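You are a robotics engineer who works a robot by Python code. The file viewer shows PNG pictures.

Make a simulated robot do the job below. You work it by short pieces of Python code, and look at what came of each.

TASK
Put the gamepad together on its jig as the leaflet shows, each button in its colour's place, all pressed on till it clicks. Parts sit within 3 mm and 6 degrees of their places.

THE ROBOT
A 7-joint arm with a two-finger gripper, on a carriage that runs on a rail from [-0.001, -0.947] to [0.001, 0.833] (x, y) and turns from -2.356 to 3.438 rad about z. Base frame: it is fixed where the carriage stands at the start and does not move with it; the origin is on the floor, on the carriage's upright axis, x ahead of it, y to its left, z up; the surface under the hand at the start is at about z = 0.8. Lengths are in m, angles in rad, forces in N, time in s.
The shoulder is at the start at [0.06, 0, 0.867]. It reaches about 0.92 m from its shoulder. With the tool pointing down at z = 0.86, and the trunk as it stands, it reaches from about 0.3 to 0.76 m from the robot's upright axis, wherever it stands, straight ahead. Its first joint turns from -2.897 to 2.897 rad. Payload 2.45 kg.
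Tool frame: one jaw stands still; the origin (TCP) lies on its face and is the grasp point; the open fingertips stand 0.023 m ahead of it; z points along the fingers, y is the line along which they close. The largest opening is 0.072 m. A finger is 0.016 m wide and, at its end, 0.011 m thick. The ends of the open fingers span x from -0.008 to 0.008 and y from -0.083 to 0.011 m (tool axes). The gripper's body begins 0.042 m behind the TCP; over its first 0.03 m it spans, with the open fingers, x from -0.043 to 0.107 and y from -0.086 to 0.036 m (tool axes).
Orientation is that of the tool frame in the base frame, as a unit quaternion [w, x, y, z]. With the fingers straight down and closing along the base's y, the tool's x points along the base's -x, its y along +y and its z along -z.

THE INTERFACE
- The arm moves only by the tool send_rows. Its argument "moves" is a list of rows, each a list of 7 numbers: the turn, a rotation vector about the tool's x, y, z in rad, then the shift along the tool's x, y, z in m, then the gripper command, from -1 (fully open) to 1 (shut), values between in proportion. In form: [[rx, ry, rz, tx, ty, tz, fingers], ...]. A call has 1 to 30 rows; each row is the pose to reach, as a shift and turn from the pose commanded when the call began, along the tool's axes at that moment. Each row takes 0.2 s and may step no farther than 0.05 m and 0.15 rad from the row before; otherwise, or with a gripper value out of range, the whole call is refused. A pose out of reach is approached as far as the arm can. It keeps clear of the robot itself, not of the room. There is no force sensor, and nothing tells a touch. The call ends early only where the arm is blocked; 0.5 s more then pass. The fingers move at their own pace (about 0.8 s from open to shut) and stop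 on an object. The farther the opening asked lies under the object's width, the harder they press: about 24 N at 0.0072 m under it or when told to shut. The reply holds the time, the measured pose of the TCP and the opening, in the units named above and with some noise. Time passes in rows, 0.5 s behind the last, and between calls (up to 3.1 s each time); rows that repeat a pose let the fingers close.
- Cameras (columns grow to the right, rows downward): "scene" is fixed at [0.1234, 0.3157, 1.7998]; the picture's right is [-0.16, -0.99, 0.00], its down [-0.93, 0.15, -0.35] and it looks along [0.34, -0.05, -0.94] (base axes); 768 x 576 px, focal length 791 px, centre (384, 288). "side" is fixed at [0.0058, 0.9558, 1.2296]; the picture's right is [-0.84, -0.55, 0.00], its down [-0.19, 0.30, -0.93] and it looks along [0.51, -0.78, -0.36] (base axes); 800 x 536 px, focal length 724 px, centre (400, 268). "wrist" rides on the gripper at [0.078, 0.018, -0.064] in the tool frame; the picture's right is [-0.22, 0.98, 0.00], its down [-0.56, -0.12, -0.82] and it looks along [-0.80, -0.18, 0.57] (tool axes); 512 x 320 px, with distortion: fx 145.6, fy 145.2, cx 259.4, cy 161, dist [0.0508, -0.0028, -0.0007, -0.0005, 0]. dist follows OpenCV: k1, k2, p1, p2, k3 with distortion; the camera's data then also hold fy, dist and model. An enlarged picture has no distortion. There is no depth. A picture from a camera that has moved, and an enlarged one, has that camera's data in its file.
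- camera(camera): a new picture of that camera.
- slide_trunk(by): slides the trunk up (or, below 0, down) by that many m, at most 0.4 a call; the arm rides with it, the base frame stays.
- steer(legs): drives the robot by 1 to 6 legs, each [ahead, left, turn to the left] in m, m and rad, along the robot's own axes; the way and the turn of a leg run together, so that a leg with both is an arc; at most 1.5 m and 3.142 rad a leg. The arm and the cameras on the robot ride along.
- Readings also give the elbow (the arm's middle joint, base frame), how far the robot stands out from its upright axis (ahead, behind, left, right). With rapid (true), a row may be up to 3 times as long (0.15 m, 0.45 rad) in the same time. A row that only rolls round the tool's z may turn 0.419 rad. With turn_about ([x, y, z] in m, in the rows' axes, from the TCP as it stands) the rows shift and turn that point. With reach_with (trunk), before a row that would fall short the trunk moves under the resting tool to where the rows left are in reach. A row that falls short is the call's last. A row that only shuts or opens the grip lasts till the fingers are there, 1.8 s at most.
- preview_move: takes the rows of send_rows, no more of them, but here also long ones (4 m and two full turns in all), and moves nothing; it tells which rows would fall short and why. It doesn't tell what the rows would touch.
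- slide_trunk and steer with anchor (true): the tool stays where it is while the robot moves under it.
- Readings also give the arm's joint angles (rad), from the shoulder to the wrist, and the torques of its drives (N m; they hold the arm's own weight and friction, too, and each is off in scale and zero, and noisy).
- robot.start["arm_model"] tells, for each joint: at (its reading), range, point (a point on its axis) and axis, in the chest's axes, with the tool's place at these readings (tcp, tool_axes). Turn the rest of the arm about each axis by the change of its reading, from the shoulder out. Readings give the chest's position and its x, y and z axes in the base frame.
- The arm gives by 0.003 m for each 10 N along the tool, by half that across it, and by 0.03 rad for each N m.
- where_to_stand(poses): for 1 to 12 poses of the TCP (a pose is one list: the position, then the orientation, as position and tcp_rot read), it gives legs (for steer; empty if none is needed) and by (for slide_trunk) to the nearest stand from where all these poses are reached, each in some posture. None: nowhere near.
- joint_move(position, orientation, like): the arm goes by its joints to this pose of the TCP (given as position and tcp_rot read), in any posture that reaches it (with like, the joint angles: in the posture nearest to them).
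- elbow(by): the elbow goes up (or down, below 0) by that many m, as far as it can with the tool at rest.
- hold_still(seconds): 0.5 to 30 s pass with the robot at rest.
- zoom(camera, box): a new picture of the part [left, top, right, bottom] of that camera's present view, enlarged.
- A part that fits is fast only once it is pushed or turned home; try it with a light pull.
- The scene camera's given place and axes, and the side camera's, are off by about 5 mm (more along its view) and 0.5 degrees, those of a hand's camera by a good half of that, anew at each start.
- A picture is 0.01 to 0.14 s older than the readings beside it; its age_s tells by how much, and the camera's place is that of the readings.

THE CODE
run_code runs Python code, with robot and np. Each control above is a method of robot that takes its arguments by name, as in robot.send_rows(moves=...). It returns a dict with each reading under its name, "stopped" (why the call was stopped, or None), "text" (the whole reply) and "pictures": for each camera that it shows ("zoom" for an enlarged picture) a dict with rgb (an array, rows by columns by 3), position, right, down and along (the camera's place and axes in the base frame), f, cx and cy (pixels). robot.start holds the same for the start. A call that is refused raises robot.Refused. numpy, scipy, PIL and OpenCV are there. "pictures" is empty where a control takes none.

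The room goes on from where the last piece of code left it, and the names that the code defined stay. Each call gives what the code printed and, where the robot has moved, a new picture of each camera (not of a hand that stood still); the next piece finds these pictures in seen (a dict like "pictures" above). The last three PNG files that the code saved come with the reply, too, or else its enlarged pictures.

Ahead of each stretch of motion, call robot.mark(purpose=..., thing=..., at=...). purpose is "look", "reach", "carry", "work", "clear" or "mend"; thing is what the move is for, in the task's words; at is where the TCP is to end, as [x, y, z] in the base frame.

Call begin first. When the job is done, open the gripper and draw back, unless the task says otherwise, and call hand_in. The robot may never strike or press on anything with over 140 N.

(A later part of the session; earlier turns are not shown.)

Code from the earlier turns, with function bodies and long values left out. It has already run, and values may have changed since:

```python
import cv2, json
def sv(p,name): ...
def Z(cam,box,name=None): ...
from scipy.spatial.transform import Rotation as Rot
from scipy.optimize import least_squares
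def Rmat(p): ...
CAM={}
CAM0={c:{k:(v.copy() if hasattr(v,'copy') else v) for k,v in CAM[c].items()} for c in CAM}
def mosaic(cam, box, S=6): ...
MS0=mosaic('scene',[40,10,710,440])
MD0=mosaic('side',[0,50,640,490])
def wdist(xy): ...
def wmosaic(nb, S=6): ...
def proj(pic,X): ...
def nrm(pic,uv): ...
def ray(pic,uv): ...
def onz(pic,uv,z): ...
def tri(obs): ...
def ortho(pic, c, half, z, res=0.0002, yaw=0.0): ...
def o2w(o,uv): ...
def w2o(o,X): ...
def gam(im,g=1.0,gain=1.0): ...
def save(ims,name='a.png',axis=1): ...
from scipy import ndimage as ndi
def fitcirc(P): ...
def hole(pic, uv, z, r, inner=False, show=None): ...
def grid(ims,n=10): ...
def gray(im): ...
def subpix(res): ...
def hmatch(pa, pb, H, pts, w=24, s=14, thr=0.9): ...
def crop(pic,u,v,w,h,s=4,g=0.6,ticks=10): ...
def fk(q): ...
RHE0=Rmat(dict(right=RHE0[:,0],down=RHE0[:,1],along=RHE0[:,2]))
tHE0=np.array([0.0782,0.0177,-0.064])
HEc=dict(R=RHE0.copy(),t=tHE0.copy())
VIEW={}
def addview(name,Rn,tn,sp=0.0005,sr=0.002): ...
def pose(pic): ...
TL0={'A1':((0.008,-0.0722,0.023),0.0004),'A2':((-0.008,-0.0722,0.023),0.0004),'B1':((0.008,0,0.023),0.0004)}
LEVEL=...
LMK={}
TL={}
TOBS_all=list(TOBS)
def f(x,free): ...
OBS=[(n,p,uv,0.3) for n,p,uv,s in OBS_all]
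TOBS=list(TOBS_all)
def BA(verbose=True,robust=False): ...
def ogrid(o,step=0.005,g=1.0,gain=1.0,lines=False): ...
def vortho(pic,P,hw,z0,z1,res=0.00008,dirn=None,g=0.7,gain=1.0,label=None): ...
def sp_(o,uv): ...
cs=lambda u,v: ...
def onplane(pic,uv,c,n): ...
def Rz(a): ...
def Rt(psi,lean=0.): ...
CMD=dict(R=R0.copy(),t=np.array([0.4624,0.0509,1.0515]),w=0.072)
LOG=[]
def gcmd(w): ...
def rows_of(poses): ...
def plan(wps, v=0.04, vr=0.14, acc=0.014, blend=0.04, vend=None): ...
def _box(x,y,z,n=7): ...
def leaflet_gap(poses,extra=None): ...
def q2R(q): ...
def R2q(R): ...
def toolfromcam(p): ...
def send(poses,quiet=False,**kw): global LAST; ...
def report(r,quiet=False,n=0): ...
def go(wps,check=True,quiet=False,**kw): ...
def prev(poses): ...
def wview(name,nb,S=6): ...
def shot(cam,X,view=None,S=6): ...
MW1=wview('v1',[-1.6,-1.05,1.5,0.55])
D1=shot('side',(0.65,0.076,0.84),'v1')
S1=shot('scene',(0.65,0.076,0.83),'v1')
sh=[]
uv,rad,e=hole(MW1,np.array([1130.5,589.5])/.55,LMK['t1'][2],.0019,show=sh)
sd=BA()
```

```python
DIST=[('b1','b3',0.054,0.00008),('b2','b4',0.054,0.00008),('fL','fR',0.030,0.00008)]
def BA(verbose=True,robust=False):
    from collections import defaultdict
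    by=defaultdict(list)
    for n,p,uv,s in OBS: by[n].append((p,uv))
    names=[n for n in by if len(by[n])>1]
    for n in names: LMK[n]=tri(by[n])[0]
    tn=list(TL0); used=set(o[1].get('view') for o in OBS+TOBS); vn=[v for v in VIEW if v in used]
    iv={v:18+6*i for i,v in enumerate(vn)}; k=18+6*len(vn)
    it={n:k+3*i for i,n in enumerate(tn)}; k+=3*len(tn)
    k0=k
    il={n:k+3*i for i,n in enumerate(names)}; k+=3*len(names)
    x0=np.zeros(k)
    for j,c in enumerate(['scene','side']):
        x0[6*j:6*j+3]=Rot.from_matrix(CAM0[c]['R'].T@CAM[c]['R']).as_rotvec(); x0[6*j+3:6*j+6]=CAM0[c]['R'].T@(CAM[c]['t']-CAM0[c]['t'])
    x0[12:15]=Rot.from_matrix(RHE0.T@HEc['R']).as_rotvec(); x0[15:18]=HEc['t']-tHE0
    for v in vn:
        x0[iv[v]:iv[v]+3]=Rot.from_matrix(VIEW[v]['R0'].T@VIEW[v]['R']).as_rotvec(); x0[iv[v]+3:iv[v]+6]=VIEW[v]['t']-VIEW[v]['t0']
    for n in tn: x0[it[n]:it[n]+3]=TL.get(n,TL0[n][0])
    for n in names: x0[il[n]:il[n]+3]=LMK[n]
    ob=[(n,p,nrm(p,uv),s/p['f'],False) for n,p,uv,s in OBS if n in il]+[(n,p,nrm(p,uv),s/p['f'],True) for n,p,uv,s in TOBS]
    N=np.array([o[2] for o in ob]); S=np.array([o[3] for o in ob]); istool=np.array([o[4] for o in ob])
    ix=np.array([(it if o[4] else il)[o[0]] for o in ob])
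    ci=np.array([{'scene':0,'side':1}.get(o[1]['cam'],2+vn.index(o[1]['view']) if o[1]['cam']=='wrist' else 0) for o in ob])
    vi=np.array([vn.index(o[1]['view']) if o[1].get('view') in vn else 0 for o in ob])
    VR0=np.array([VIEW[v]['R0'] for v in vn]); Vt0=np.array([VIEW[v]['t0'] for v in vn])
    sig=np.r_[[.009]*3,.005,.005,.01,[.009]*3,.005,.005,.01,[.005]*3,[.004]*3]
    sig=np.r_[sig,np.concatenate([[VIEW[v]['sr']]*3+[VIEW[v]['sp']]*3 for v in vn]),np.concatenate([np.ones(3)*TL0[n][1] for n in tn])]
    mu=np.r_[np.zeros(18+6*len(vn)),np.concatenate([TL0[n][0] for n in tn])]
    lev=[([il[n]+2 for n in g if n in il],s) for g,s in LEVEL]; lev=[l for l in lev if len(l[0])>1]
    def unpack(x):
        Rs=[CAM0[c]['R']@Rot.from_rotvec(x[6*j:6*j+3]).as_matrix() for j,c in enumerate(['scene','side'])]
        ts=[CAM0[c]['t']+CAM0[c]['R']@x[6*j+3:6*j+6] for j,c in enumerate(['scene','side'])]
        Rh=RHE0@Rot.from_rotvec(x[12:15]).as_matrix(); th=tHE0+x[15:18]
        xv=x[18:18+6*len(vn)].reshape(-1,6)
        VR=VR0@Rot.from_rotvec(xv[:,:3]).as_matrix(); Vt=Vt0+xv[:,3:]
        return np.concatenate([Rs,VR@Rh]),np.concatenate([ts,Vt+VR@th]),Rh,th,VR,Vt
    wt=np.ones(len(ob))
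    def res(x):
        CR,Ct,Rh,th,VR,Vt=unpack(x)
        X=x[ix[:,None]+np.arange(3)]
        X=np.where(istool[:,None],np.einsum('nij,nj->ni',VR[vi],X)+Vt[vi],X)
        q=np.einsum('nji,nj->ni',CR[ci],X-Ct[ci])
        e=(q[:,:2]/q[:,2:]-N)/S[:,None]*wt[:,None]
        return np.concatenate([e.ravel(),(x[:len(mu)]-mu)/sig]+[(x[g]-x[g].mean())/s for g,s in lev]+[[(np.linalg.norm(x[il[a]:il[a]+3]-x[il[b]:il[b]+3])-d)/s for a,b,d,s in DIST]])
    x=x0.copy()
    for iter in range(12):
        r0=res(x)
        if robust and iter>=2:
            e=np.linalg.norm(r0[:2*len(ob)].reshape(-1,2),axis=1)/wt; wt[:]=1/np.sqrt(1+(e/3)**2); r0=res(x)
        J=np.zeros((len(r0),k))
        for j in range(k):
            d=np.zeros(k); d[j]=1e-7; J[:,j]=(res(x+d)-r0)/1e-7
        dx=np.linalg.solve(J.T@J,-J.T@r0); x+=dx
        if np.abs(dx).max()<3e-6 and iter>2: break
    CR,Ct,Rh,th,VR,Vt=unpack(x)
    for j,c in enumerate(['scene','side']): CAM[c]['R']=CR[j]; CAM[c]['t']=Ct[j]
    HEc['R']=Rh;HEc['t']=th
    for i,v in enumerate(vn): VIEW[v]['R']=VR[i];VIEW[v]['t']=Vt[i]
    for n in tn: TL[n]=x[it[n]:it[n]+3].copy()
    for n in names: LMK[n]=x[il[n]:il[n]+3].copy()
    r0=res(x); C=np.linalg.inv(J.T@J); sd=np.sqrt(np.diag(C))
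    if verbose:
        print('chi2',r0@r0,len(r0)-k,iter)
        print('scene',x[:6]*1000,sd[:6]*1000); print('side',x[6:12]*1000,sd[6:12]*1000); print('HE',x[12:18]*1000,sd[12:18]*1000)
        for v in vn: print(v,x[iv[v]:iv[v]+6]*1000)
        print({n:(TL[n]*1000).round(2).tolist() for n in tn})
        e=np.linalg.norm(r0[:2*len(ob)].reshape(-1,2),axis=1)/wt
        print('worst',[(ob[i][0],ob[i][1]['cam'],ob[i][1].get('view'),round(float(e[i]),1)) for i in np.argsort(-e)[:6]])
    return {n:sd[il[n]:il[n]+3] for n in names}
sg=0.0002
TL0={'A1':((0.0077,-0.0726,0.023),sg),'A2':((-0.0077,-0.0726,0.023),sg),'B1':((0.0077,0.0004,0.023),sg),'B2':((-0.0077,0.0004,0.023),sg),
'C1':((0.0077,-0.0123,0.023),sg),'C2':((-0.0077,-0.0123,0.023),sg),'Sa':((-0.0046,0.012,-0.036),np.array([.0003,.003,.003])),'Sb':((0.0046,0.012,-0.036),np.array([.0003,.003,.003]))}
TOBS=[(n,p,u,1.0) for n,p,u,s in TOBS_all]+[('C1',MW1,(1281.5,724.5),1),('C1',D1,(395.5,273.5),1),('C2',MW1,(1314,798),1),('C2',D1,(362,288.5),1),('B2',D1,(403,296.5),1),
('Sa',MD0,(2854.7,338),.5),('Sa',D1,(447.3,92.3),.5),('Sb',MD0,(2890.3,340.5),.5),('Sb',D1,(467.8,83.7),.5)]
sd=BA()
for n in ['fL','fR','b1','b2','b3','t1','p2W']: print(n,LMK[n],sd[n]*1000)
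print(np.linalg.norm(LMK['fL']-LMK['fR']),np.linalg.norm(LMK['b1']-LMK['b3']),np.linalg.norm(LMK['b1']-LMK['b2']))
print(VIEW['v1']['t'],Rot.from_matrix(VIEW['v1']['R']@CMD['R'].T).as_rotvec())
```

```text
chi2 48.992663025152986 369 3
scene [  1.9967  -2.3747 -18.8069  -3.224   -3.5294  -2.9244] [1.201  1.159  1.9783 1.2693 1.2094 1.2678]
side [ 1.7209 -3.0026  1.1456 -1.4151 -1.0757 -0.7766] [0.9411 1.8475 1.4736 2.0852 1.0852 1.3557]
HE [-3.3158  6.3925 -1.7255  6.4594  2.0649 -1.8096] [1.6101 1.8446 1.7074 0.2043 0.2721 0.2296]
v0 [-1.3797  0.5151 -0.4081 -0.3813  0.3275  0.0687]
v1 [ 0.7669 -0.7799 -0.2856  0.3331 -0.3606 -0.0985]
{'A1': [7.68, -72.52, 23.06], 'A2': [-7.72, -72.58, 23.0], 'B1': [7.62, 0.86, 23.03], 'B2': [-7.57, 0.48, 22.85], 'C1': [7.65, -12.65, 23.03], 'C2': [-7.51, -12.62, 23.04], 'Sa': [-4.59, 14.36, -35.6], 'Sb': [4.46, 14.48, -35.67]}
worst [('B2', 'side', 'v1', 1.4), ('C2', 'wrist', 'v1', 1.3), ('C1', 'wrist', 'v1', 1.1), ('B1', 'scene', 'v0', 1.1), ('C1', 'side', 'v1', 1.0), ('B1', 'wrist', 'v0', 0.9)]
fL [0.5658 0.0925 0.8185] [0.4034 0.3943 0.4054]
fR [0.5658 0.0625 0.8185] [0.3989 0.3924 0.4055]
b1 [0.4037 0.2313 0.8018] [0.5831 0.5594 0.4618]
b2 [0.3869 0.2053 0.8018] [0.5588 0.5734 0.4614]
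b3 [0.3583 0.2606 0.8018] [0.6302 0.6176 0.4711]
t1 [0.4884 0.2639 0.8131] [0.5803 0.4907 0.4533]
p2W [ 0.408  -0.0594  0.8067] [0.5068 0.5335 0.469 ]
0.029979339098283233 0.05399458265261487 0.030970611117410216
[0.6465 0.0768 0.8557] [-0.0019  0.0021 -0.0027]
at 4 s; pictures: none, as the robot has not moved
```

```python
def circ(r,z=0.,c=(0,0),a0=0,a1=360,n=None):
    n=n or max(12,int(abs(a1-a0)/360*2*np.pi*r/0.0005))
    a=np.radians(np.linspace(a0,a1,n,endpoint=False))
    return np.c_[c[0]+r*np.cos(a),c[1]+r*np.sin(a),np.full(n,z)],np.c_[-np.sin(a),np.cos(a),np.zeros(n)]
def line(p,q,step=0.0005):
    p=np.array(p,float);q=np.array(q,float);L=np.linalg.norm(q-p);n=max(2,int(L/step))
    return p+np.linspace(0,1,n)[:,None]*(q-p),np.tile((q-p)/L,(n,1))
def cat(cs): return np.vstack([c[0] for c in cs]),np.vstack([c[1] for c in cs])
def rrect(hx,hy,z,r=0.001,c=(0,0)):
    x,y=c
    return cat([line((x+hx,y-hy+r,z),(x+hx,y+hy-r,z)),line((x-hx,y-hy+r,z),(x-hx,y+hy-r,z)),line((x-hx+r,y+hy,z),(x+hx-r,y+hy,z)),line((x-hx+r,y-hy,z),(x+hx-r,y-hy,z))])
def _az(e,c): return np.degrees(np.arctan2(e[1]-c[1],e[0]-c[0]))
def near(e,r,z,c=(0,0),m=8): a=_az(e,c); return circ(r,z,c,a-90+m,a+90-m)
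def far(e,r,z,c=(0,0),m=8): a=_az(e,c)+180; return circ(r,z,c,a-90+m,a+90-m)
def sides(e,r,z0,z1,c=(0,0)):
    a=np.radians(_az(e,c)); b=np.arccos(min(1,r/np.hypot(e[0]-c[0],e[1]-c[1])))
    return cat([line((c[0]+r*np.cos(a+s*b),c[1]+r*np.sin(a+s*b),z0),(c[0]+r*np.cos(a+s*b),c[1]+r*np.sin(a+s*b),z1),0.0003) for s in(-1,1)])
def handboxes(w): return [((-.0082,.0082),(-.0002,.014),(-.045,.0232)),((-.0082,.0082),(-w-.014,-w+.0002),(-.045,.0232)),((-.043,.025),(-.088,.036),(-.1,-.042))]
def occl(X,eye,R,t,boxes):
    A=(X-t)@R; E=(eye-t)@R; D=E-A; hid=np.zeros(len(X),bool)
    for b in boxes:
        b=np.array(b); 
        with np.errstate(divide='ignore',invalid='ignore'):
            t1=(b[:,0]-A)/D;t2=(b[:,1]-A)/D
        lo=np.minimum(t1,t2).max(1);hi=np.maximum(t1,t2).min(1)
        hid|=(hi>np.maximum(lo,1e-4))&(lo<1)
    return hid
def _pre(pic):
    if '_f' not in pic: pic['_f']=cv2.GaussianBlur(np.sqrt(pic['rgb'].astype(np.float32))*16,(0,0),0.7)
    return pic['_f']
def edges(pic,X,T,rng):
    u=proj(pic,X); tt=proj(pic,X+T*1e-5)-u; tt/=np.linalg.norm(tt,axis=1,keepdims=True)+1e-12; nn=np.c_[-tt[:,1],tt[:,0]]
    s=np.arange(-rng-1,rng+1.01,0.25); F=_pre(pic)
    prof=0
    for k in(-1,0,1):
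        P=(u[:,None]+nn[:,None]*s[None,:,None]+k*tt[:,None]-.5).astype(np.float32)
        prof=prof+cv2.remap(F,P[...,0],P[...,1],cv2.INTER_LINEAR)/3
    g=np.linalg.norm(prof[:,8:]-prof[:,:-8],axis=-1); s=s[4:-4]
    ism=np.zeros_like(g,bool); ism[:,1:-1]=(g[:,1:-1]>=g[:,2:])&(g[:,1:-1]>g[:,:-2])
    k=np.argmax(g*ism*np.exp(-.5*(s/(rng*0.8))**2),1); i=np.arange(len(k)); k=np.clip(k,1,len(s)-2)
    d=s[k]+0.25*np.clip(.5*(g[i,k-1]-g[i,k+1])/np.minimum(g[i,k-1]-2*g[i,k]+g[i,k+1],-1e-6),-1,1)
    H,W=F.shape[:2]
    ok=ism[i,k]&(g[i,k]>3.5)&(u[:,0]>rng+3)&(u[:,1]>rng+3)&(u[:,0]<W-rng-3)&(u[:,1]<H-rng-3)
    return u+nn*d[:,None],nn,ok,g[i,k]
def fit(model,pics,R,t,dof='xyzw',rngs=(1.0,0.6,0.35,0.25),show=None,g=0.6,size=520,quiet=False,name=''):
    # model(eye in part frame, pic)->(points,tangents). dof: xyz shift, u v w turns about base x y z
    R=np.array(R,float);t=np.array(t,float); idx=['xyzuvw'.index(c) for c in dof]
    for rg in rngs:
      for rep in range(2):
        data=[]
        for p in pics:
            eye=pose(p)[1]; P,T=model((eye-t)@R,p); X=P@R.T+t
            vis=np.ones(len(X),bool)
            if p.get('hand'): vis=~occl(X,eye,p['hand'][0],p['hand'][1],handboxes(p['hand'][2]))
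            mm=np.linalg.norm(X-eye,axis=1).mean()/p['f']*1000
            U,N,ok,st=edges(p,X,T@R.T,max(rg/mm,1.5)); ok&=vis
            data.append((p,P[ok],U[ok],N[ok],mm,P[vis]))
        def ap(x):
            d=np.zeros(6); d[idx]=x/1000; return Rot.from_rotvec(d[3:]).as_matrix()@R,t+d[:3]
        def res(x):
            R_,t_=ap(x); return np.concatenate([((proj(p,P@R_.T+t_)-U)*N).sum(1)*mm for p,P,U,N,mm,_ in data]+[x*np.array([.02,.02,.02,.002,.002,.002])[idx]])
        o=least_squares(res,np.zeros(len(idx)),loss='cauchy',f_scale=max(0.08,rg/4)); R,t=ap(o.x)
    e=o.fun[:-len(idx)]; 
    sdv=np.sqrt(np.diag(np.linalg.inv(o.jac.T@o.jac)))*0.1*3
    if not quiet: print(name,'t',(t*1000).round(2),'ypr',Rot.from_matrix(R).as_euler('ZYX',degrees=True).round(2),'n',[len(d[1]) for d in data],'med',np.median(np.abs(e)).round(3),'inl',(np.abs(e)<.15).mean().round(2),'sd',sdv.round(2))
    if show is not None:
        for p,P,U,N,mm,Pv in data: show.append(overlay(p,Pv@R.T+t,g=g,size=size))
    return R,t
def overlay(p,X,g=0.6,size=520,X2=None,margin=0.25,flip=None):
    u=proj(p,X); ua=u if X2 is None else np.vstack([u,proj(p,X2)])
    H,W=p['rgb'].shape[:2]; ua=np.clip(ua,0,[W,H])
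    lo=ua.min(0);hi=ua.max(0); c=(lo+hi)/2; h=max((hi-lo).max()*(.5+margin),20); s=size/(2*h)
    A=np.array([[s,0,-(c[0]-h)*s+.5*s-.5],[0,s,-(c[1]-h)*s+.5*s-.5]])
    im=np.ascontiguousarray(gam(cv2.warpAffine(p['rgb'],A,(size,size),flags=cv2.INTER_CUBIC),g))
    for pts,col in ((u,(255,0,255)),)+(() if X2 is None else ((proj(p,X2),(0,255,255)),)):
        for q in ((pts-(c-h))*s-.5):
            if 0<=q[0]<size-1 and 0<=q[1]<size-1: cv2.circle(im,(int(q[0]*16),int(q[1]*16)),10,col,-1,cv2.LINE_AA,4)
    return im[::-1,::-1] if (p['cam']=='wrist' if flip is None else flip) else im
def pegm(e,p): return cat([near(e,.004,0.),sides(e,.004,0.0003,.0035),far(e,.0015,.008,m=50)])
ZJ=0.808
pg=[]; sh=[]
for uv in [(442,575),(485,569),(346,683),(597,650),(418,693),(530,678)]:
    X=onz(MS0,np.array(uv)*3.,ZJ); R,t=fit(pegm,[MS0,MD0],np.eye(3),X,'xyz',show=sh,size=220,rngs=(1.5,1,.5,.3)); pg.append(t)
pg=np.array(pg); save(grid(sh,6))
oB=ortho(MS0,[0.652,0.077],(0.056,0.088),0.8125,0.000125); save(ogrid(oB,g=0.6,gain=1.6),'b.png')
```

```text
t [501.67 427.15 808.08] ypr [0. 0. 0.] n [54, 54] med 0.037 inl 0.99 sd [0.09 0.07 0.1 ]
 t [501.7  399.15 808.08] ypr [0. 0. 0.] n [54, 54] med 0.041 inl 1.0 sd [0.09 0.09 0.11]
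 t [435.79 495.17 808.11] ypr [0. 0. 0.] n [54, 54] med 0.038 inl 1.0 sd [0.08 0.08 0.11]
 t [435.73 331.24 808.12] ypr [0. 0. 0.] n [54, 54] med 0.04 inl 0.95 sd [0.09 0.06 0.11]
 t [422.77 449.63 808.12] ypr [0. 0. 0.] n [54, 54] med 0.029 inl 1.0 sd [0.07 0.06 0.1 ]
 t [422.76 376.75 808.12] ypr [0. 0. 0.] n [54, 54] med 0.049 inl 0.97 sd [0.09 0.09 0.11]
at 4 s; pictures: a.png, b.png
```

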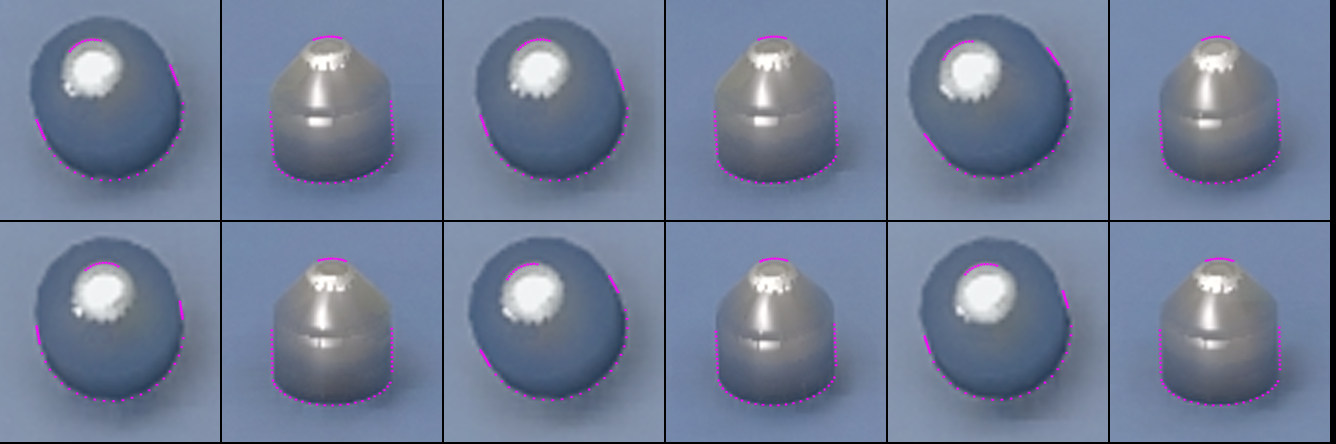

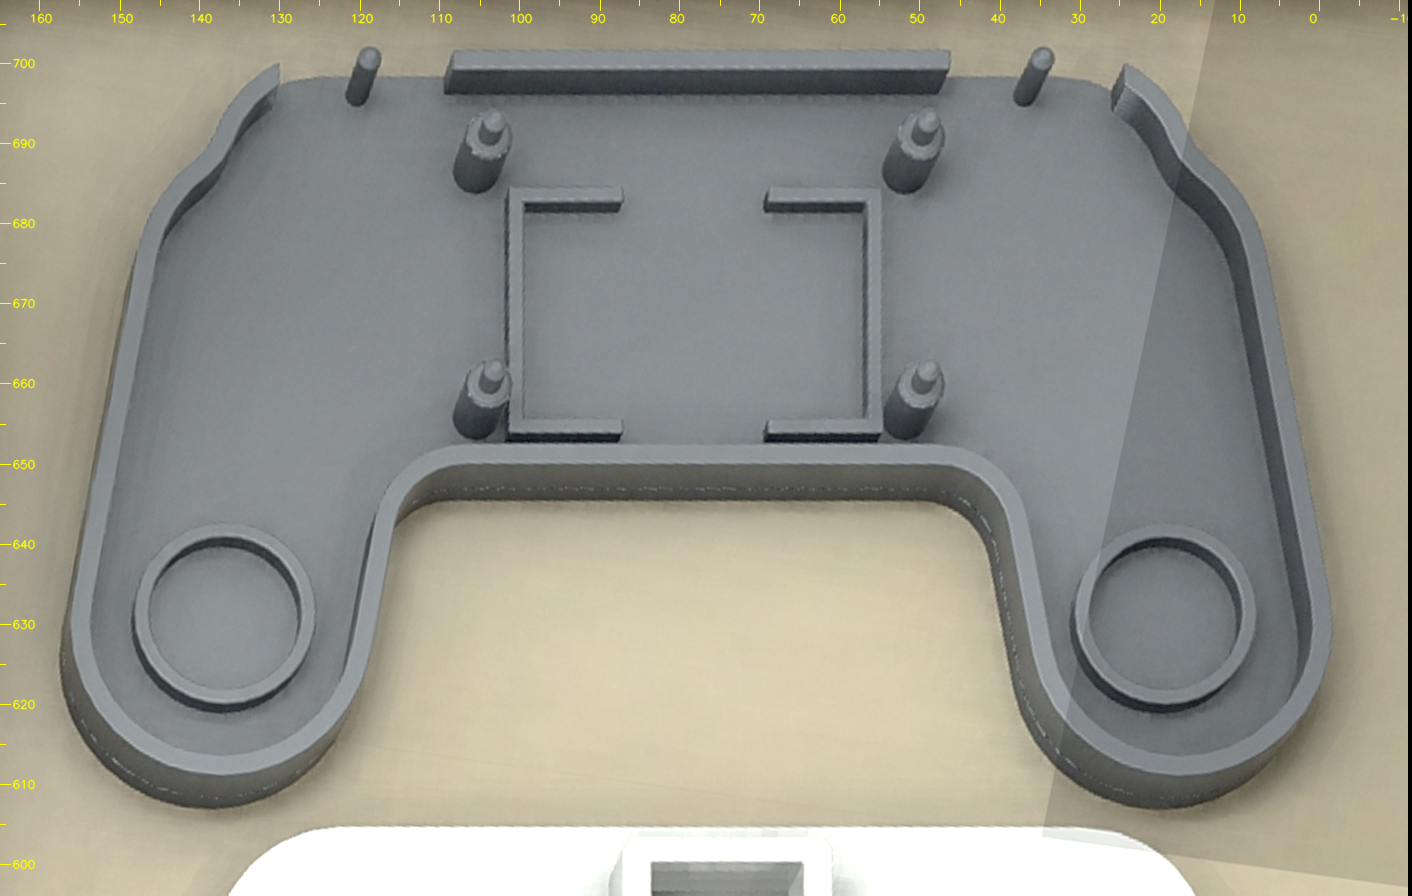

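```python
for n in ['fL','fR','fW','fN','fE','fS']: print(n,LMK[n]*1000)
bcen=(LMK['fW']+LMK['fN']+LMK['fE']+LMK['fS'])/4
Fc=np.array([bcen[0],(LMK['fL'][1]+LMK['fR'][1])/2,bcen[2]]); print(Fc,bcen-Fc)
o=ortho(MS0,Fc+[-0.018,0,0],(0.052,0.085),Fc[2],0.0001)
im=o['rgb'].astype(np.float32); gr=cv2.GaussianBlur(im[...,2],(0,0),1)
m=(gr>128).astype(np.uint8)
cs_,_=cv2.findContours(m,cv2.RETR_EXTERNAL,cv2.CHAIN_APPROX_NONE); cc=max(cs_,key=cv2.contourArea)[:,0]+.5
Pw=o2w(o,cc)-Fc
Pw=ndi.gaussian_filter1d(Pw,6,axis=0,mode='wrap')[::5]
Tn=np.roll(Pw,-1,0)-np.roll(Pw,1,0); Tn/=np.linalg.norm(Tn,axis=1,keepdims=True)
U,N,ok,st=edges(MS0,Pw+Fc,Tn,2); Pw=onz(MS0,U,Fc[2])-Fc
Pw=ndi.gaussian_filter1d(Pw,1,axis=0,mode='wrap'); Pw[:,2]=0
print(Pw.min(0),Pw.max(0), Pw[(abs(Pw[:,1])<.02)&(Pw[:,0]<0),0].mean(),Pw[(abs(Pw[:,1])<.04)&(Pw[:,0]>0),0].mean())
Tn=np.roll(Pw,-1,0)-np.roll(Pw,1,0); Tn/=np.linalg.norm(Tn,axis=1,keepdims=True)
Nn=np.c_[Tn[:,1],-Tn[:,0],Tn[:,2]]; Nn*=np.sign(Nn[np.argmax(Pw[:,1]),1])
OUT=(Pw,Tn,Nn)
def outl(z,off=0.,mask=None):
    P=OUT[0]+off*OUT[2]+[0,0,z]; k=np.ones(len(P),bool) if mask is None else mask
    return P[k],OUT[1][k]
def facing(e): return ((e-OUT[0])[:,:2]*OUT[2][:,:2]).sum(1)/np.linalg.norm((e-OUT[0])[:,:2],axis=1)
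gapm=~((OUT[0][:,0]>0.02)&(abs(OUT[0][:,1])>0.030)&(abs(OUT[0][:,1])<0.055))
from scipy.spatial import cKDTree
kd=cKDTree(OUT[0][:,:2])
def pegclear(G,yaw=0):
    q=(pg-G)@Rz(yaw); d,i=kd.query(q[:,:2]); return (((q-OUT[0][i])*OUT[2][i])[:,:2].sum(1)-0.004)*1000
for gx in (0.4700,0.4703,0.4706): print(gx,pegclear(np.array([gx,0.41318,0.8081])))
sh=[]
for nm,mod,t0 in [('wall',lambda e,p:cat([outl(0,0,gapm),outl(0,-0.0024,gapm)]),(0.6745,0.0775,0.813)),
   ('ringL',lambda e,p:cat([circ(.0094),circ(.0112)]),(0.632,0.137,0.810)),('ringR',lambda e,p:cat([circ(.0094),circ(.0112)]),(0.632,0.019,0.810)),
   ('bay',lambda e,p:cat([line((-.012,s*y,0),(.012,s*y,0)) for s in(-1,1) for y in(.0215,.0233)]+[line((s*x,s2*.01,0),(s*x,s2*.021,0)) for s in(-1,1) for s2 in(-1,1) for x in(.0135,.0153)]),(0.670,0.078,0.8105))]:
    fit(mod,[MS0,MD0,MW1],np.eye(3),t0,'xyzw' if nm in('wall','bay') else 'xyz',show=sh,name=nm,size=400)
save(grid(sh,3))
```

```text
fL [565.7708  92.4608 818.4564]
fR [565.7695  62.4815 818.4618]
fW [574.7412  48.4811 818.4668]
fN [586.7138  36.4813 818.4595]
fE [574.7261  24.5286 818.4688]
fS [562.7515  36.4957 818.4669]
[0.5747 0.0775 0.8185] [ 0.    -0.041  0.   ]
[-0.0639 -0.0789  0.    ] [0.027  0.0789 0.    ] -0.024962219987106665 0.026996253953170485
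0.47 [0.6864 0.7064 0.5661 0.5709 0.4219 0.5715]
0.4703 [0.3864 0.4064 0.5135 0.5134 0.4776 0.6319]
0.4706 [0.0865 0.1064 0.4605 0.4578 0.5332 0.6939]
wall t [674.68  77.51 813.  ] ypr [0.01 0.   0.  ] n [1638, 1334, 1180] med 0.094 inl 0.73 sd [0.02 0.02 0.02 0.35]
ringL t [632.54 136.46 810.03] ypr [0. 0. 0.] n [257, 229, 178] med 0.094 inl 0.69 sd [0.04 0.05 0.04]
ringR t [632.57  18.5  810.04] ypr [0. 0. 0.] n [250, 231, 157] med 0.095 inl 0.73 sd [0.03 0.03 0.06]
bay t [670.58  77.47 809.98] ypr [-0.01  0.    0.  ] n [366, 257, 294] med 0.07 inl 0.76 sd [0.03 0.03 0.03 1.66]
at 4 s; pictures: a.png
```

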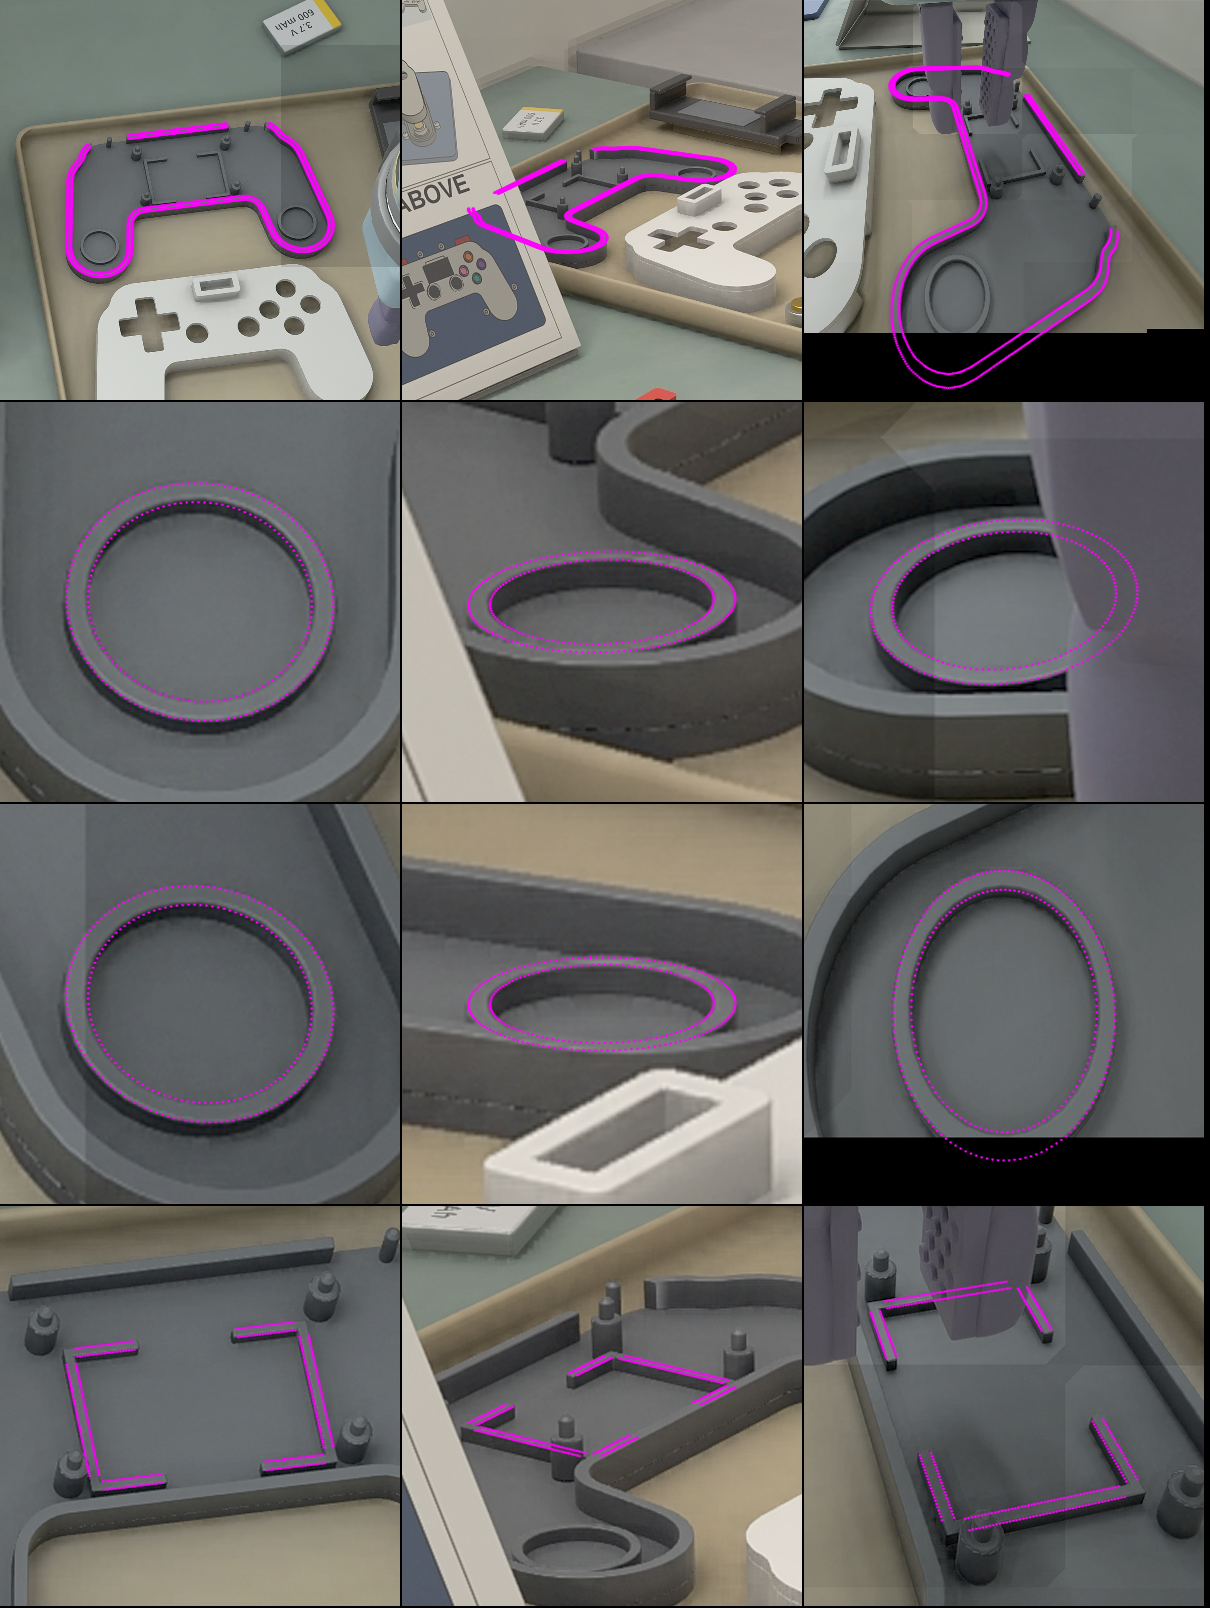

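```python
G=np.array([0.4702,0.41318,0.8081])
_vn=[2]
def snap(X=None,half=0.04,cams='wds',S=6,Xw=None):
    # pictures round the point X from all cameras, with the hand's pose for masks
    name='v%d'%_vn[0]; _vn[0]+=1
    p=robot.camera(camera='wrist')['pictures']['wrist']; addview(name,Rmat(p),np.array(p['position']))
    v=VIEW[name]; out=[]
    if X is None: X=v['t']+v['R']@[0,-CMD['w']/2,0.025]
    X=np.array(X,float)
    if 'w' in cams:
        hx,hy,hz=(half,half,half*.4) if np.isscalar(half) else half
        pts=X+np.array([(a,b,c) for a in(-hx,hx) for b in(-hy,hy) for c in(-hz,hz)]) if Xw is None else Xw
        R,t=pose(dict(cam='wrist',view=name)); q=(pts-t)@R; n=q[:,:2]/np.maximum(q[:,2:],0.02)
        nb=np.r_[np.maximum(n.min(0),[-1.55,-1.03]),np.minimum(n.max(0),[1.5,1.0])]
        m=wmosaic(nb,S); m['view']=name; out.append(m)
    if 'd' in cams: out.append(shot('side',X,name))
    if 's' in cams: out.append(shot('scene',X,name))
    for p in out: p['hand']=(v['R'],v['t'],LOG[-1]['w'])
    return out
def showp(ps,name='a.png',g=0.65,H=560):
    ims=[]
    for p in ps:
        im=gam(p['rgb'],g); s=min(H/im.shape[0],800/im.shape[1])
        im=cv2.resize(im,None,fx=s,fy=s,interpolation=cv2.INTER_AREA if s<1 else cv2.INTER_CUBIC)
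        ims.append(im[::-1,::-1] if p['cam']=='wrist' else im)
    save(ims,name)
def backm(e,p):
    return cat([outl(.0085,0,gapm),outl(.0085,-0.0024,gapm)]+[circ(r,.0055,(-.0421,s*.059)) for r in(.0095,.0111) for s in(-1,1)])
def relocate(p,model,R,t,dof='xyzuvw',show=None,**kw):
    # put the hand camera's view where the known, resting model says
    Ra,ta=fit(model,[p],R,t,dof,show=show,quiet=True,**kw)
    v=VIEW[p['view']]; dR=R@Ra.T
    v['R']=dR@v['R']; v['t']=dR@(v['t']-ta)+t
    print('tool',(v['t']*1000).round(2),'-cmd',((v['t']-CMD['t'])*1000).round(2),'-cam',((v['t']-v['t0'])*1000).round(2),'rot-cmd',(Rot.from_matrix(v['R']@CMD['R'].T).as_rotvec()*1000).round(1))
    return v['R'],v['t']
Bt=np.array([0.67468,0.07751,0.8045])
e=go([((0.6497,0.0767,0.846),Rt(90.15),0.009),((0.6497,0.0767,0.8320),None,0.008)],v=0.012,acc=0.006)
ps=snap((0.66,0.06,0.812),half=(0.045,0.06,0.005)); sh=[]
relocate(ps[0],backm,np.eye(3),Bt,show=sh)
showp(ps); save(sh,'b.png')
```

```text
t 5.0 rows 5 cmd [649.7  76.7 832. ] read-cmd [ 1.  -1.8  4. ] cam-cmd [0.9 0.  5. ] rot [-1.4  1.4  0.2] [-2.9  1.5 -1. ] w 0.0083
   q [ 0.01   0.731  0.239  1.377 -0.529  1.243 -1.656] tau [ -0.32 -19.09   1.45  -3.74   0.11  -0.36   0.14] chest [ 0.     -0.0012  0.8671]
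tool [650.01  77.5  836.51] -cmd [0.31 0.8  4.51] -cam [-0.57  0.76 -0.53] rot-cmd [-3.2 -3.6 -1. ]
at 5 s; pictures: scene, wrist, side, b.png
```

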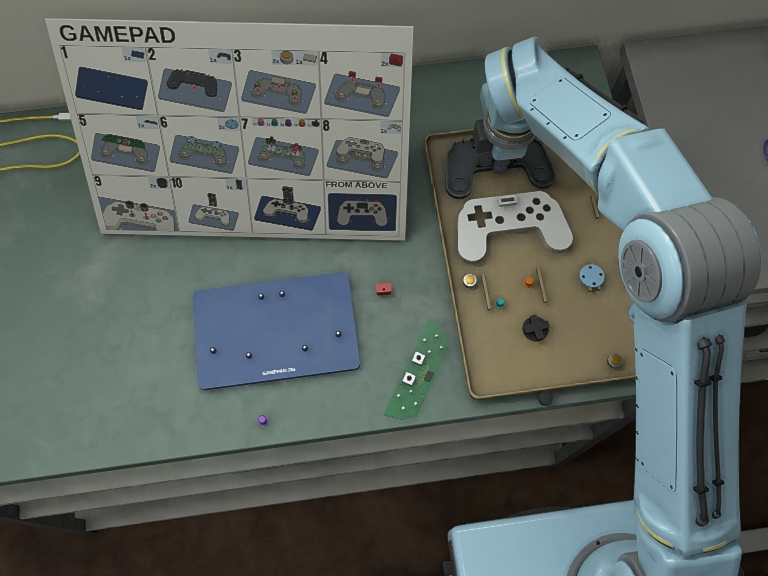

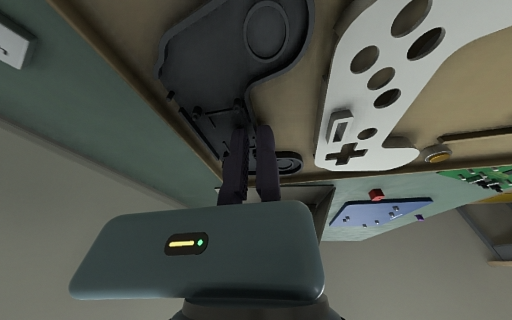

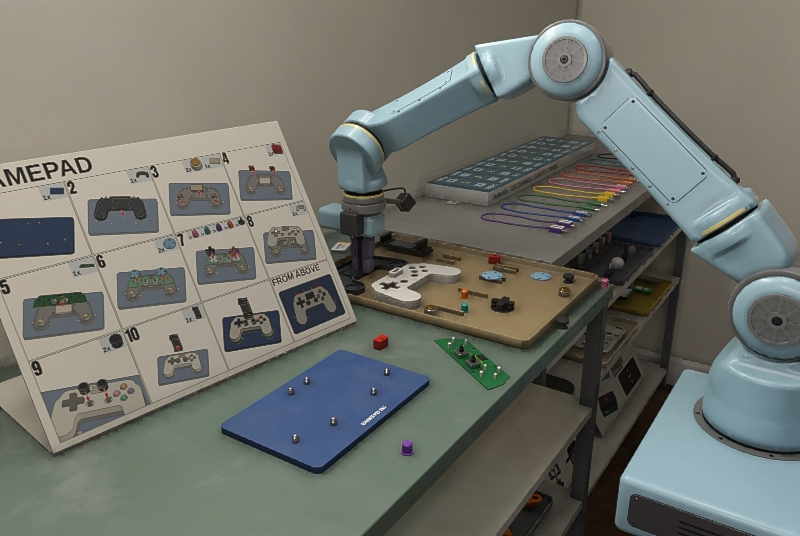

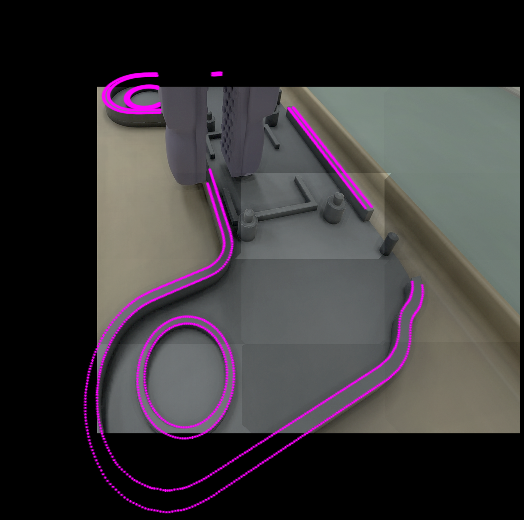

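```python
v=VIEW[ps[0]['view']]
Xc=v['t']+v['R']@[0,-.004,.023]
def closeup(p,X,half=0.014,size=520,g=0.55,pts=None):
    u=proj(p,X); h=half*p['f']/((X-pose(p)[1])@pose(p)[0][:,2]); s=size/(2*h)
    A=np.array([[s,0,-(u[0]-h)*s+.5*s-.5],[0,s,-(u[1]-h)*s+.5*s-.5]])
    im=np.ascontiguousarray(gam(cv2.warpAffine(p['rgb'],A,(size,size),flags=cv2.INTER_CUBIC),g))
    for P,col in zip(pts or [],[(255,0,255),(0,255,255),(255,255,0)]):
        for q in ((proj(p,P)-(u-h))*s-.5):
            if 0<=q[0]<size-1 and 0<=q[1]<size-1: cv2.circle(im,(int(q[0]*16),int(q[1]*16)),9,col,-1,cv2.LINE_AA,4)
    return im[::-1,::-1] if p['cam']=='wrist' else im
save([closeup(p,Xc,0.02,g=.45) for p in ps])
fit(backm,ps[1:],np.eye(3),Bt,'xyzw')
for e in LOG: 
    Rk,tk=fk(e['q']); print((tk+[0,0,0.867]-e['cmd']['t'])*1000, Rot.from_matrix(Rk@e['cmd']['R'].T).as_rotvec()*1000)
```

```text
t [674.77  77.43 804.42] ypr [-0.01  0.    0.  ] n [1533, 1608] med 0.101 inl 0.68 sd [0.03 0.03 0.03 0.4 ]
[ 0.0544 -0.8733 -0.5793] [-1.6597  2.9618 -3.9502]
[ 0.9819 -0.3623  3.6684] [-2.4528  1.321   0.0437]
at 5 s; pictures: a.png
```

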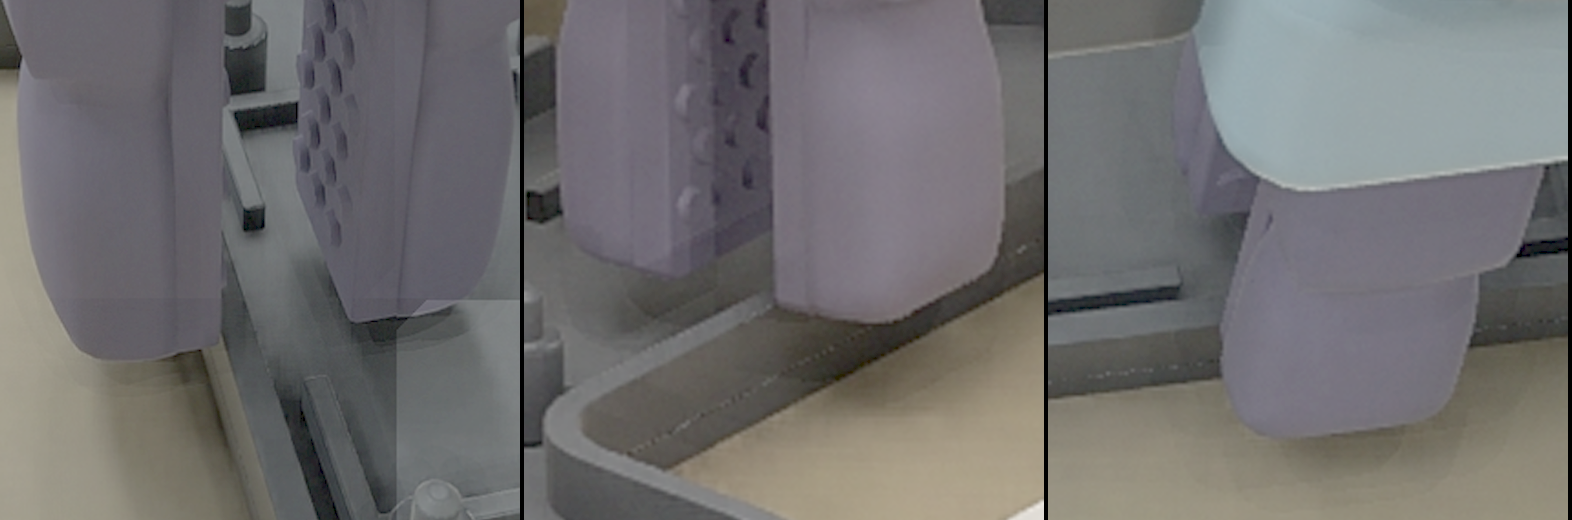

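```python
robot.mark(purpose='mend',thing='back shell',at=[0.6482,0.0767,0.832])
R=CMD['R']
e=send([((0.6495,0.0767,0.8370),R,.008),((0.6480,0.0767,0.8378),R,.008),((0.6480,0.0767,0.8360),R,.008),((0.6481,0.0767,0.8335),R,.008),((0.6482,0.0767,0.8320),R,.008)])
ps=snap((0.66,0.06,0.812),half=(0.045,0.06,0.005)); sh=[]
Rv,tv=relocate(ps[0],backm,np.eye(3),Bt)
save([closeup(p,tv+Rv@[0,-.004,.023],0.02,g=.45) for p in ps])
```

```text
t 6.3 rows 5 cmd [648.2  76.7 832. ] read-cmd [0.5 0.  0.5] cam-cmd [0.2 0.8 0.8] rot [-2.8  2.8  0.2] [-2.9  2.7  0.4] w 0.0083
   q [ 0.01   0.731  0.239  1.391 -0.525  1.23  -1.649] tau [ -0.45 -23.1    1.74  -4.79   0.11  -0.23   0.13] chest [ 0.0003 -0.0012  0.8669]
tool [648.19  77.91 832.47] -cmd [-0.01  1.21  0.47] -cam [-0.19  0.44 -0.36] rot-cmd [-3.6 -1.5 -0.8]
at 6 s; pictures: scene, wrist, side, a.png
```

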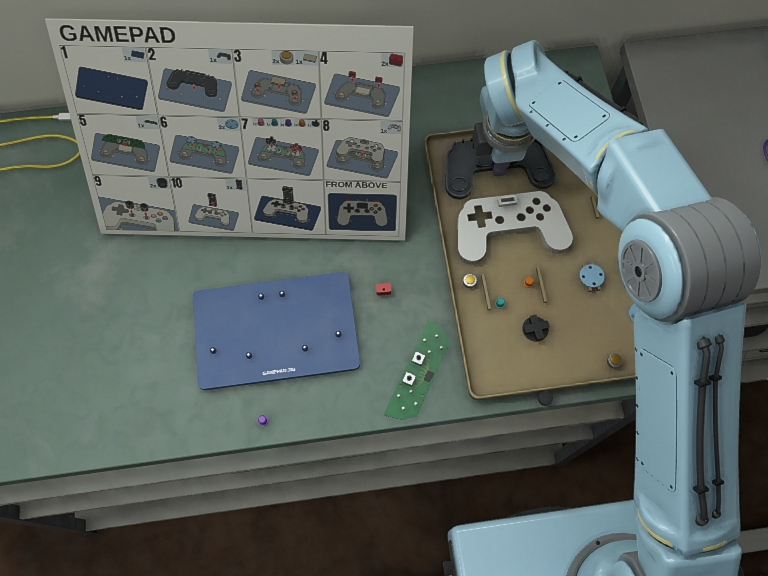

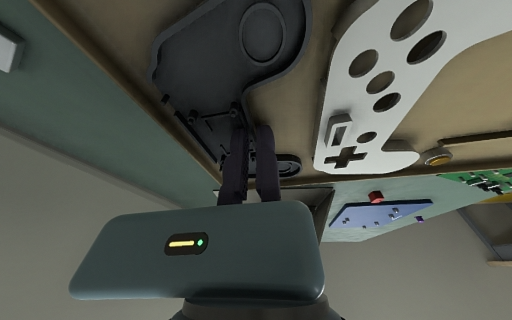

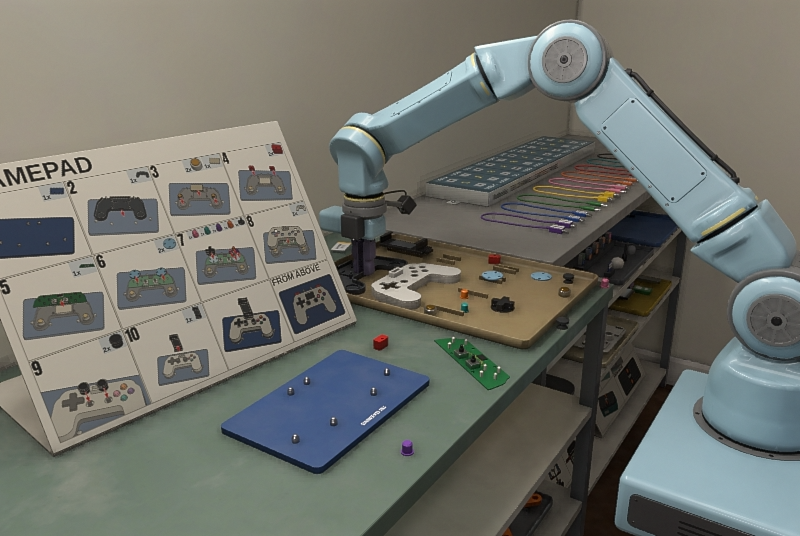

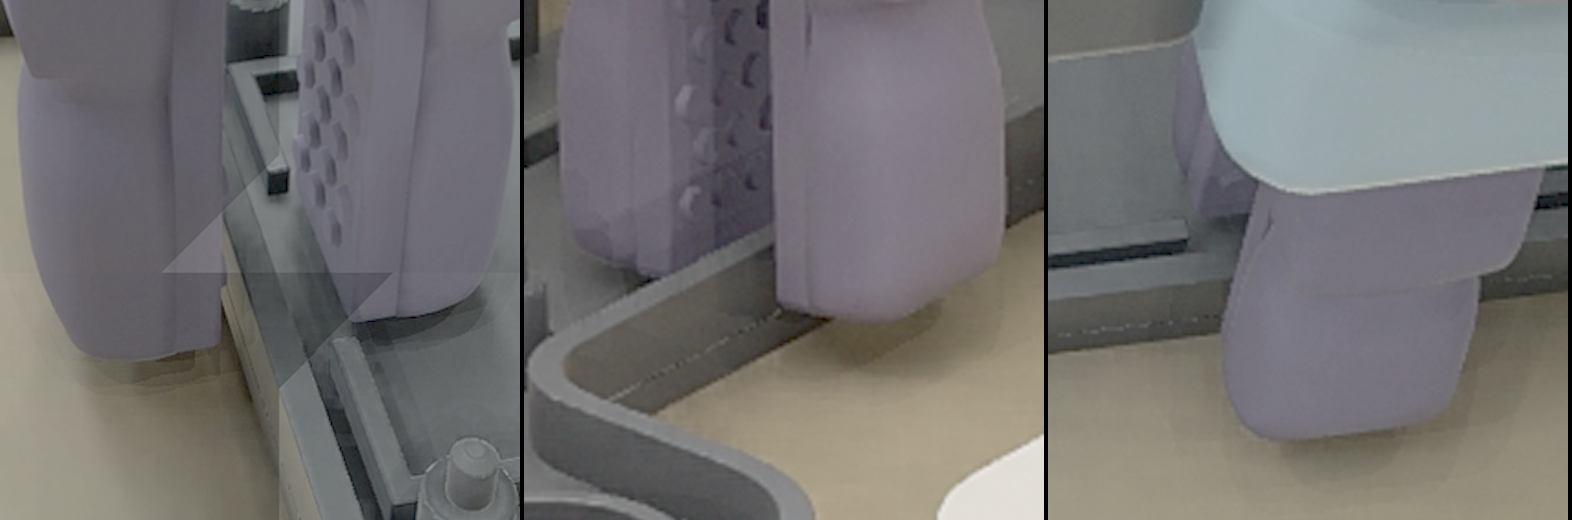

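```python
robot.mark(purpose='reach',thing='back shell',at=[0.6492,0.0764,0.8312])
R=CMD['R']
e=send([((0.6490,0.0764,0.8312),R,.005),((0.6492,0.0764,0.8312),R,0.),((0.6492,0.0764,0.8312),R,0.)])
if not 0.0003<e['w']<0.004: raise RuntimeError('grip')
robot.mark(purpose='carry',thing='back shell',at=[0.4452,0.4132,0.835])
ex=_box((-.08,.08),(-.053,.04),(.012,.028))
ps_=plan([((0.6492,0.0764,0.885),None,None),((0.47,0.10,0.89),None,None),((0.4452,0.4125,0.885),Rt(90),None),((0.4452,0.4125,0.848),None,None)],blend=[0.025,0.08,0.025],vend=0.006)
print(leaflet_gap(ps_,ex),len(ps_))
assert leaflet_gap(ps_,ex)>0.02
e=send(ps_)
ps=snap((0.455,0.41,0.818),half=(0.05,0.085,0.01))
showp(ps)
```

```text
t 7.4 rows 3 cmd [649.2  76.4 831.2] read-cmd [ 0.2  0.1 -1. ] cam-cmd [ 0.4  0.5 -0.1] rot [-2.8  2.8  0.2] [-2.6  1.4  1. ] w 0.0023
   q [ 0.01   0.733  0.239  1.388 -0.525  1.23  -1.649] tau [ -0.67 -23.48   1.57  -4.84  -0.1   -0.09   0.13] chest [ 0.0003 -0.0012  0.8669]
0.040712272147026336 20
t 11.9 rows 20 cmd [445.2 412.5 848. ] read-cmd [0.1 0.9 0.4] cam-cmd [-0.7  2.  -1.2] rot [-2.8  2.8  2.8] [-1.9  3.3  1.8] w 0.0023
   q [-0.6    0.66   0.351  1.503 -0.578  1.208 -0.894] tau [ -0.32 -21.71   2.12  -4.96  -0.17   0.01   0.05] chest [ 0.0003 -0.0012  0.8669]
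at 12 s; pictures: scene, wrist, side
```

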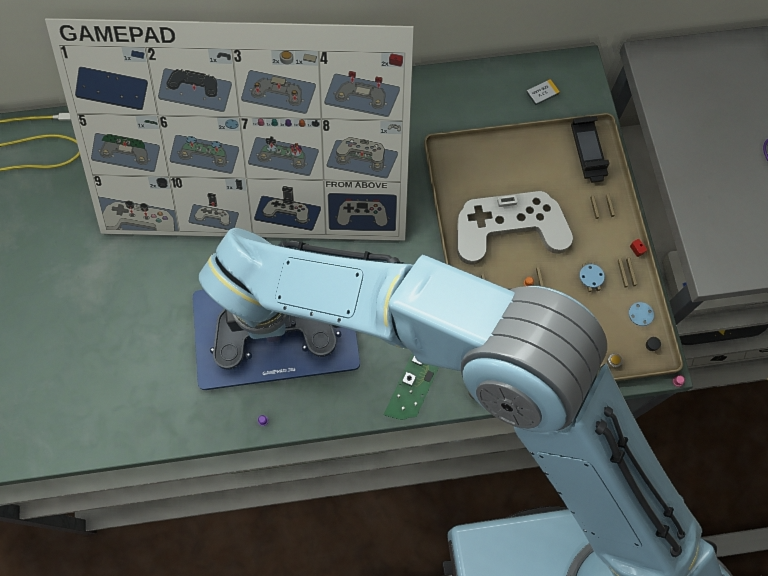

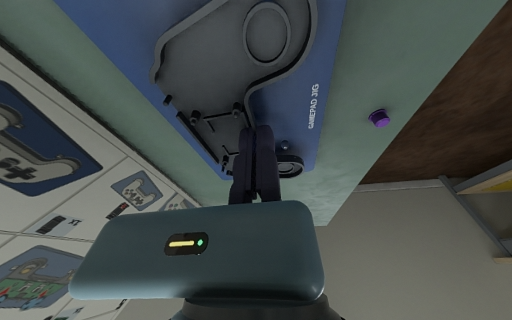

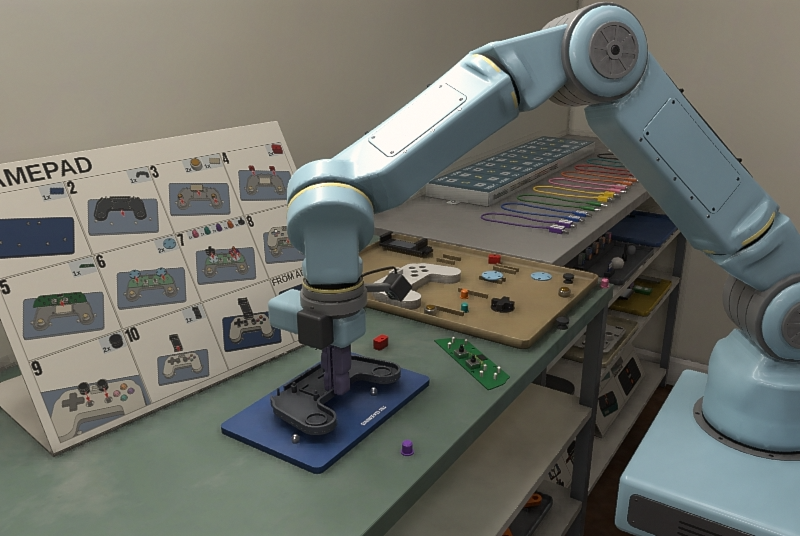

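```python
def showp(ps,name='a.png',g=0.65,H=520):
    ims=[]
    for p in ps:
        im=gam(p['rgb'],g); s=min(H/im.shape[0],620/im.shape[1])
        im=cv2.resize(im,None,fx=s,fy=s,interpolation=cv2.INTER_AREA if s<1 else cv2.INTER_CUBIC)
        ims.append(im[::-1,::-1] if p['cam']=='wrist' else im)
    save(ims,name)
Dm=mosaic('side',[215,330,440,480]); Sm=mosaic('scene',[190,280,365,395])
for p in (Dm,Sm): p['view']=ps[0]['view']; p['hand']=ps[0]['hand']
sh=[]
v=VIEW[ps[0]['view']]
t0=v['t']+[0.025,0,-0.0265]
Rh,th=fit(backm,[Dm,Sm],np.eye(3),t0,'xyzuvw',show=sh,rngs=(2,1.5,1,.6,.35,.25),name='fixed',size=600)
Rw_,tw_=fit(backm,[ps[0]],Rh,th,'xyzuvw',show=sh,rngs=(2,1.5,1,.6,.35,.25),name='wrist',size=600)
save(sh)
for i in range(6): fit(pegm,[Dm,Sm],np.eye(3),pg[i],'xy',name='peg%d %s'%(i,(pg[i]*1000).round(2))) if i in(2,4,5) else 0
```

```text
fixed t [468.76 413.94 820.66] ypr [0.19 0.51 0.05] n [1858, 1358] med 0.091 inl 0.72 sd [0.03 0.03 0.03 0.38 0.61 0.44]
wrist t [468.77 414.36 819.8 ] ypr [0.21 0.51 0.08] n [1283] med 0.049 inl 0.89 sd [0.02 0.03 0.04 0.68 0.84 0.4 ]
peg2 [435.79 495.17 808.11] t [435.8  495.13 808.11] ypr [0. 0. 0.] n [51, 25] med 0.036 inl 0.93 sd [0.08 0.08]
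peg4 [422.77 449.63 808.12] t [422.81 449.63 808.12] ypr [0. 0. 0.] n [20, 48] med 0.037 inl 0.93 sd [0.08 0.07]
peg5 [422.76 376.75 808.12] t [422.75 376.73 808.12] ypr [0. 0. 0.] n [52, 49] med 0.036 inl 0.96 sd [0.08 0.06]
at 12 s; pictures: a.png
```

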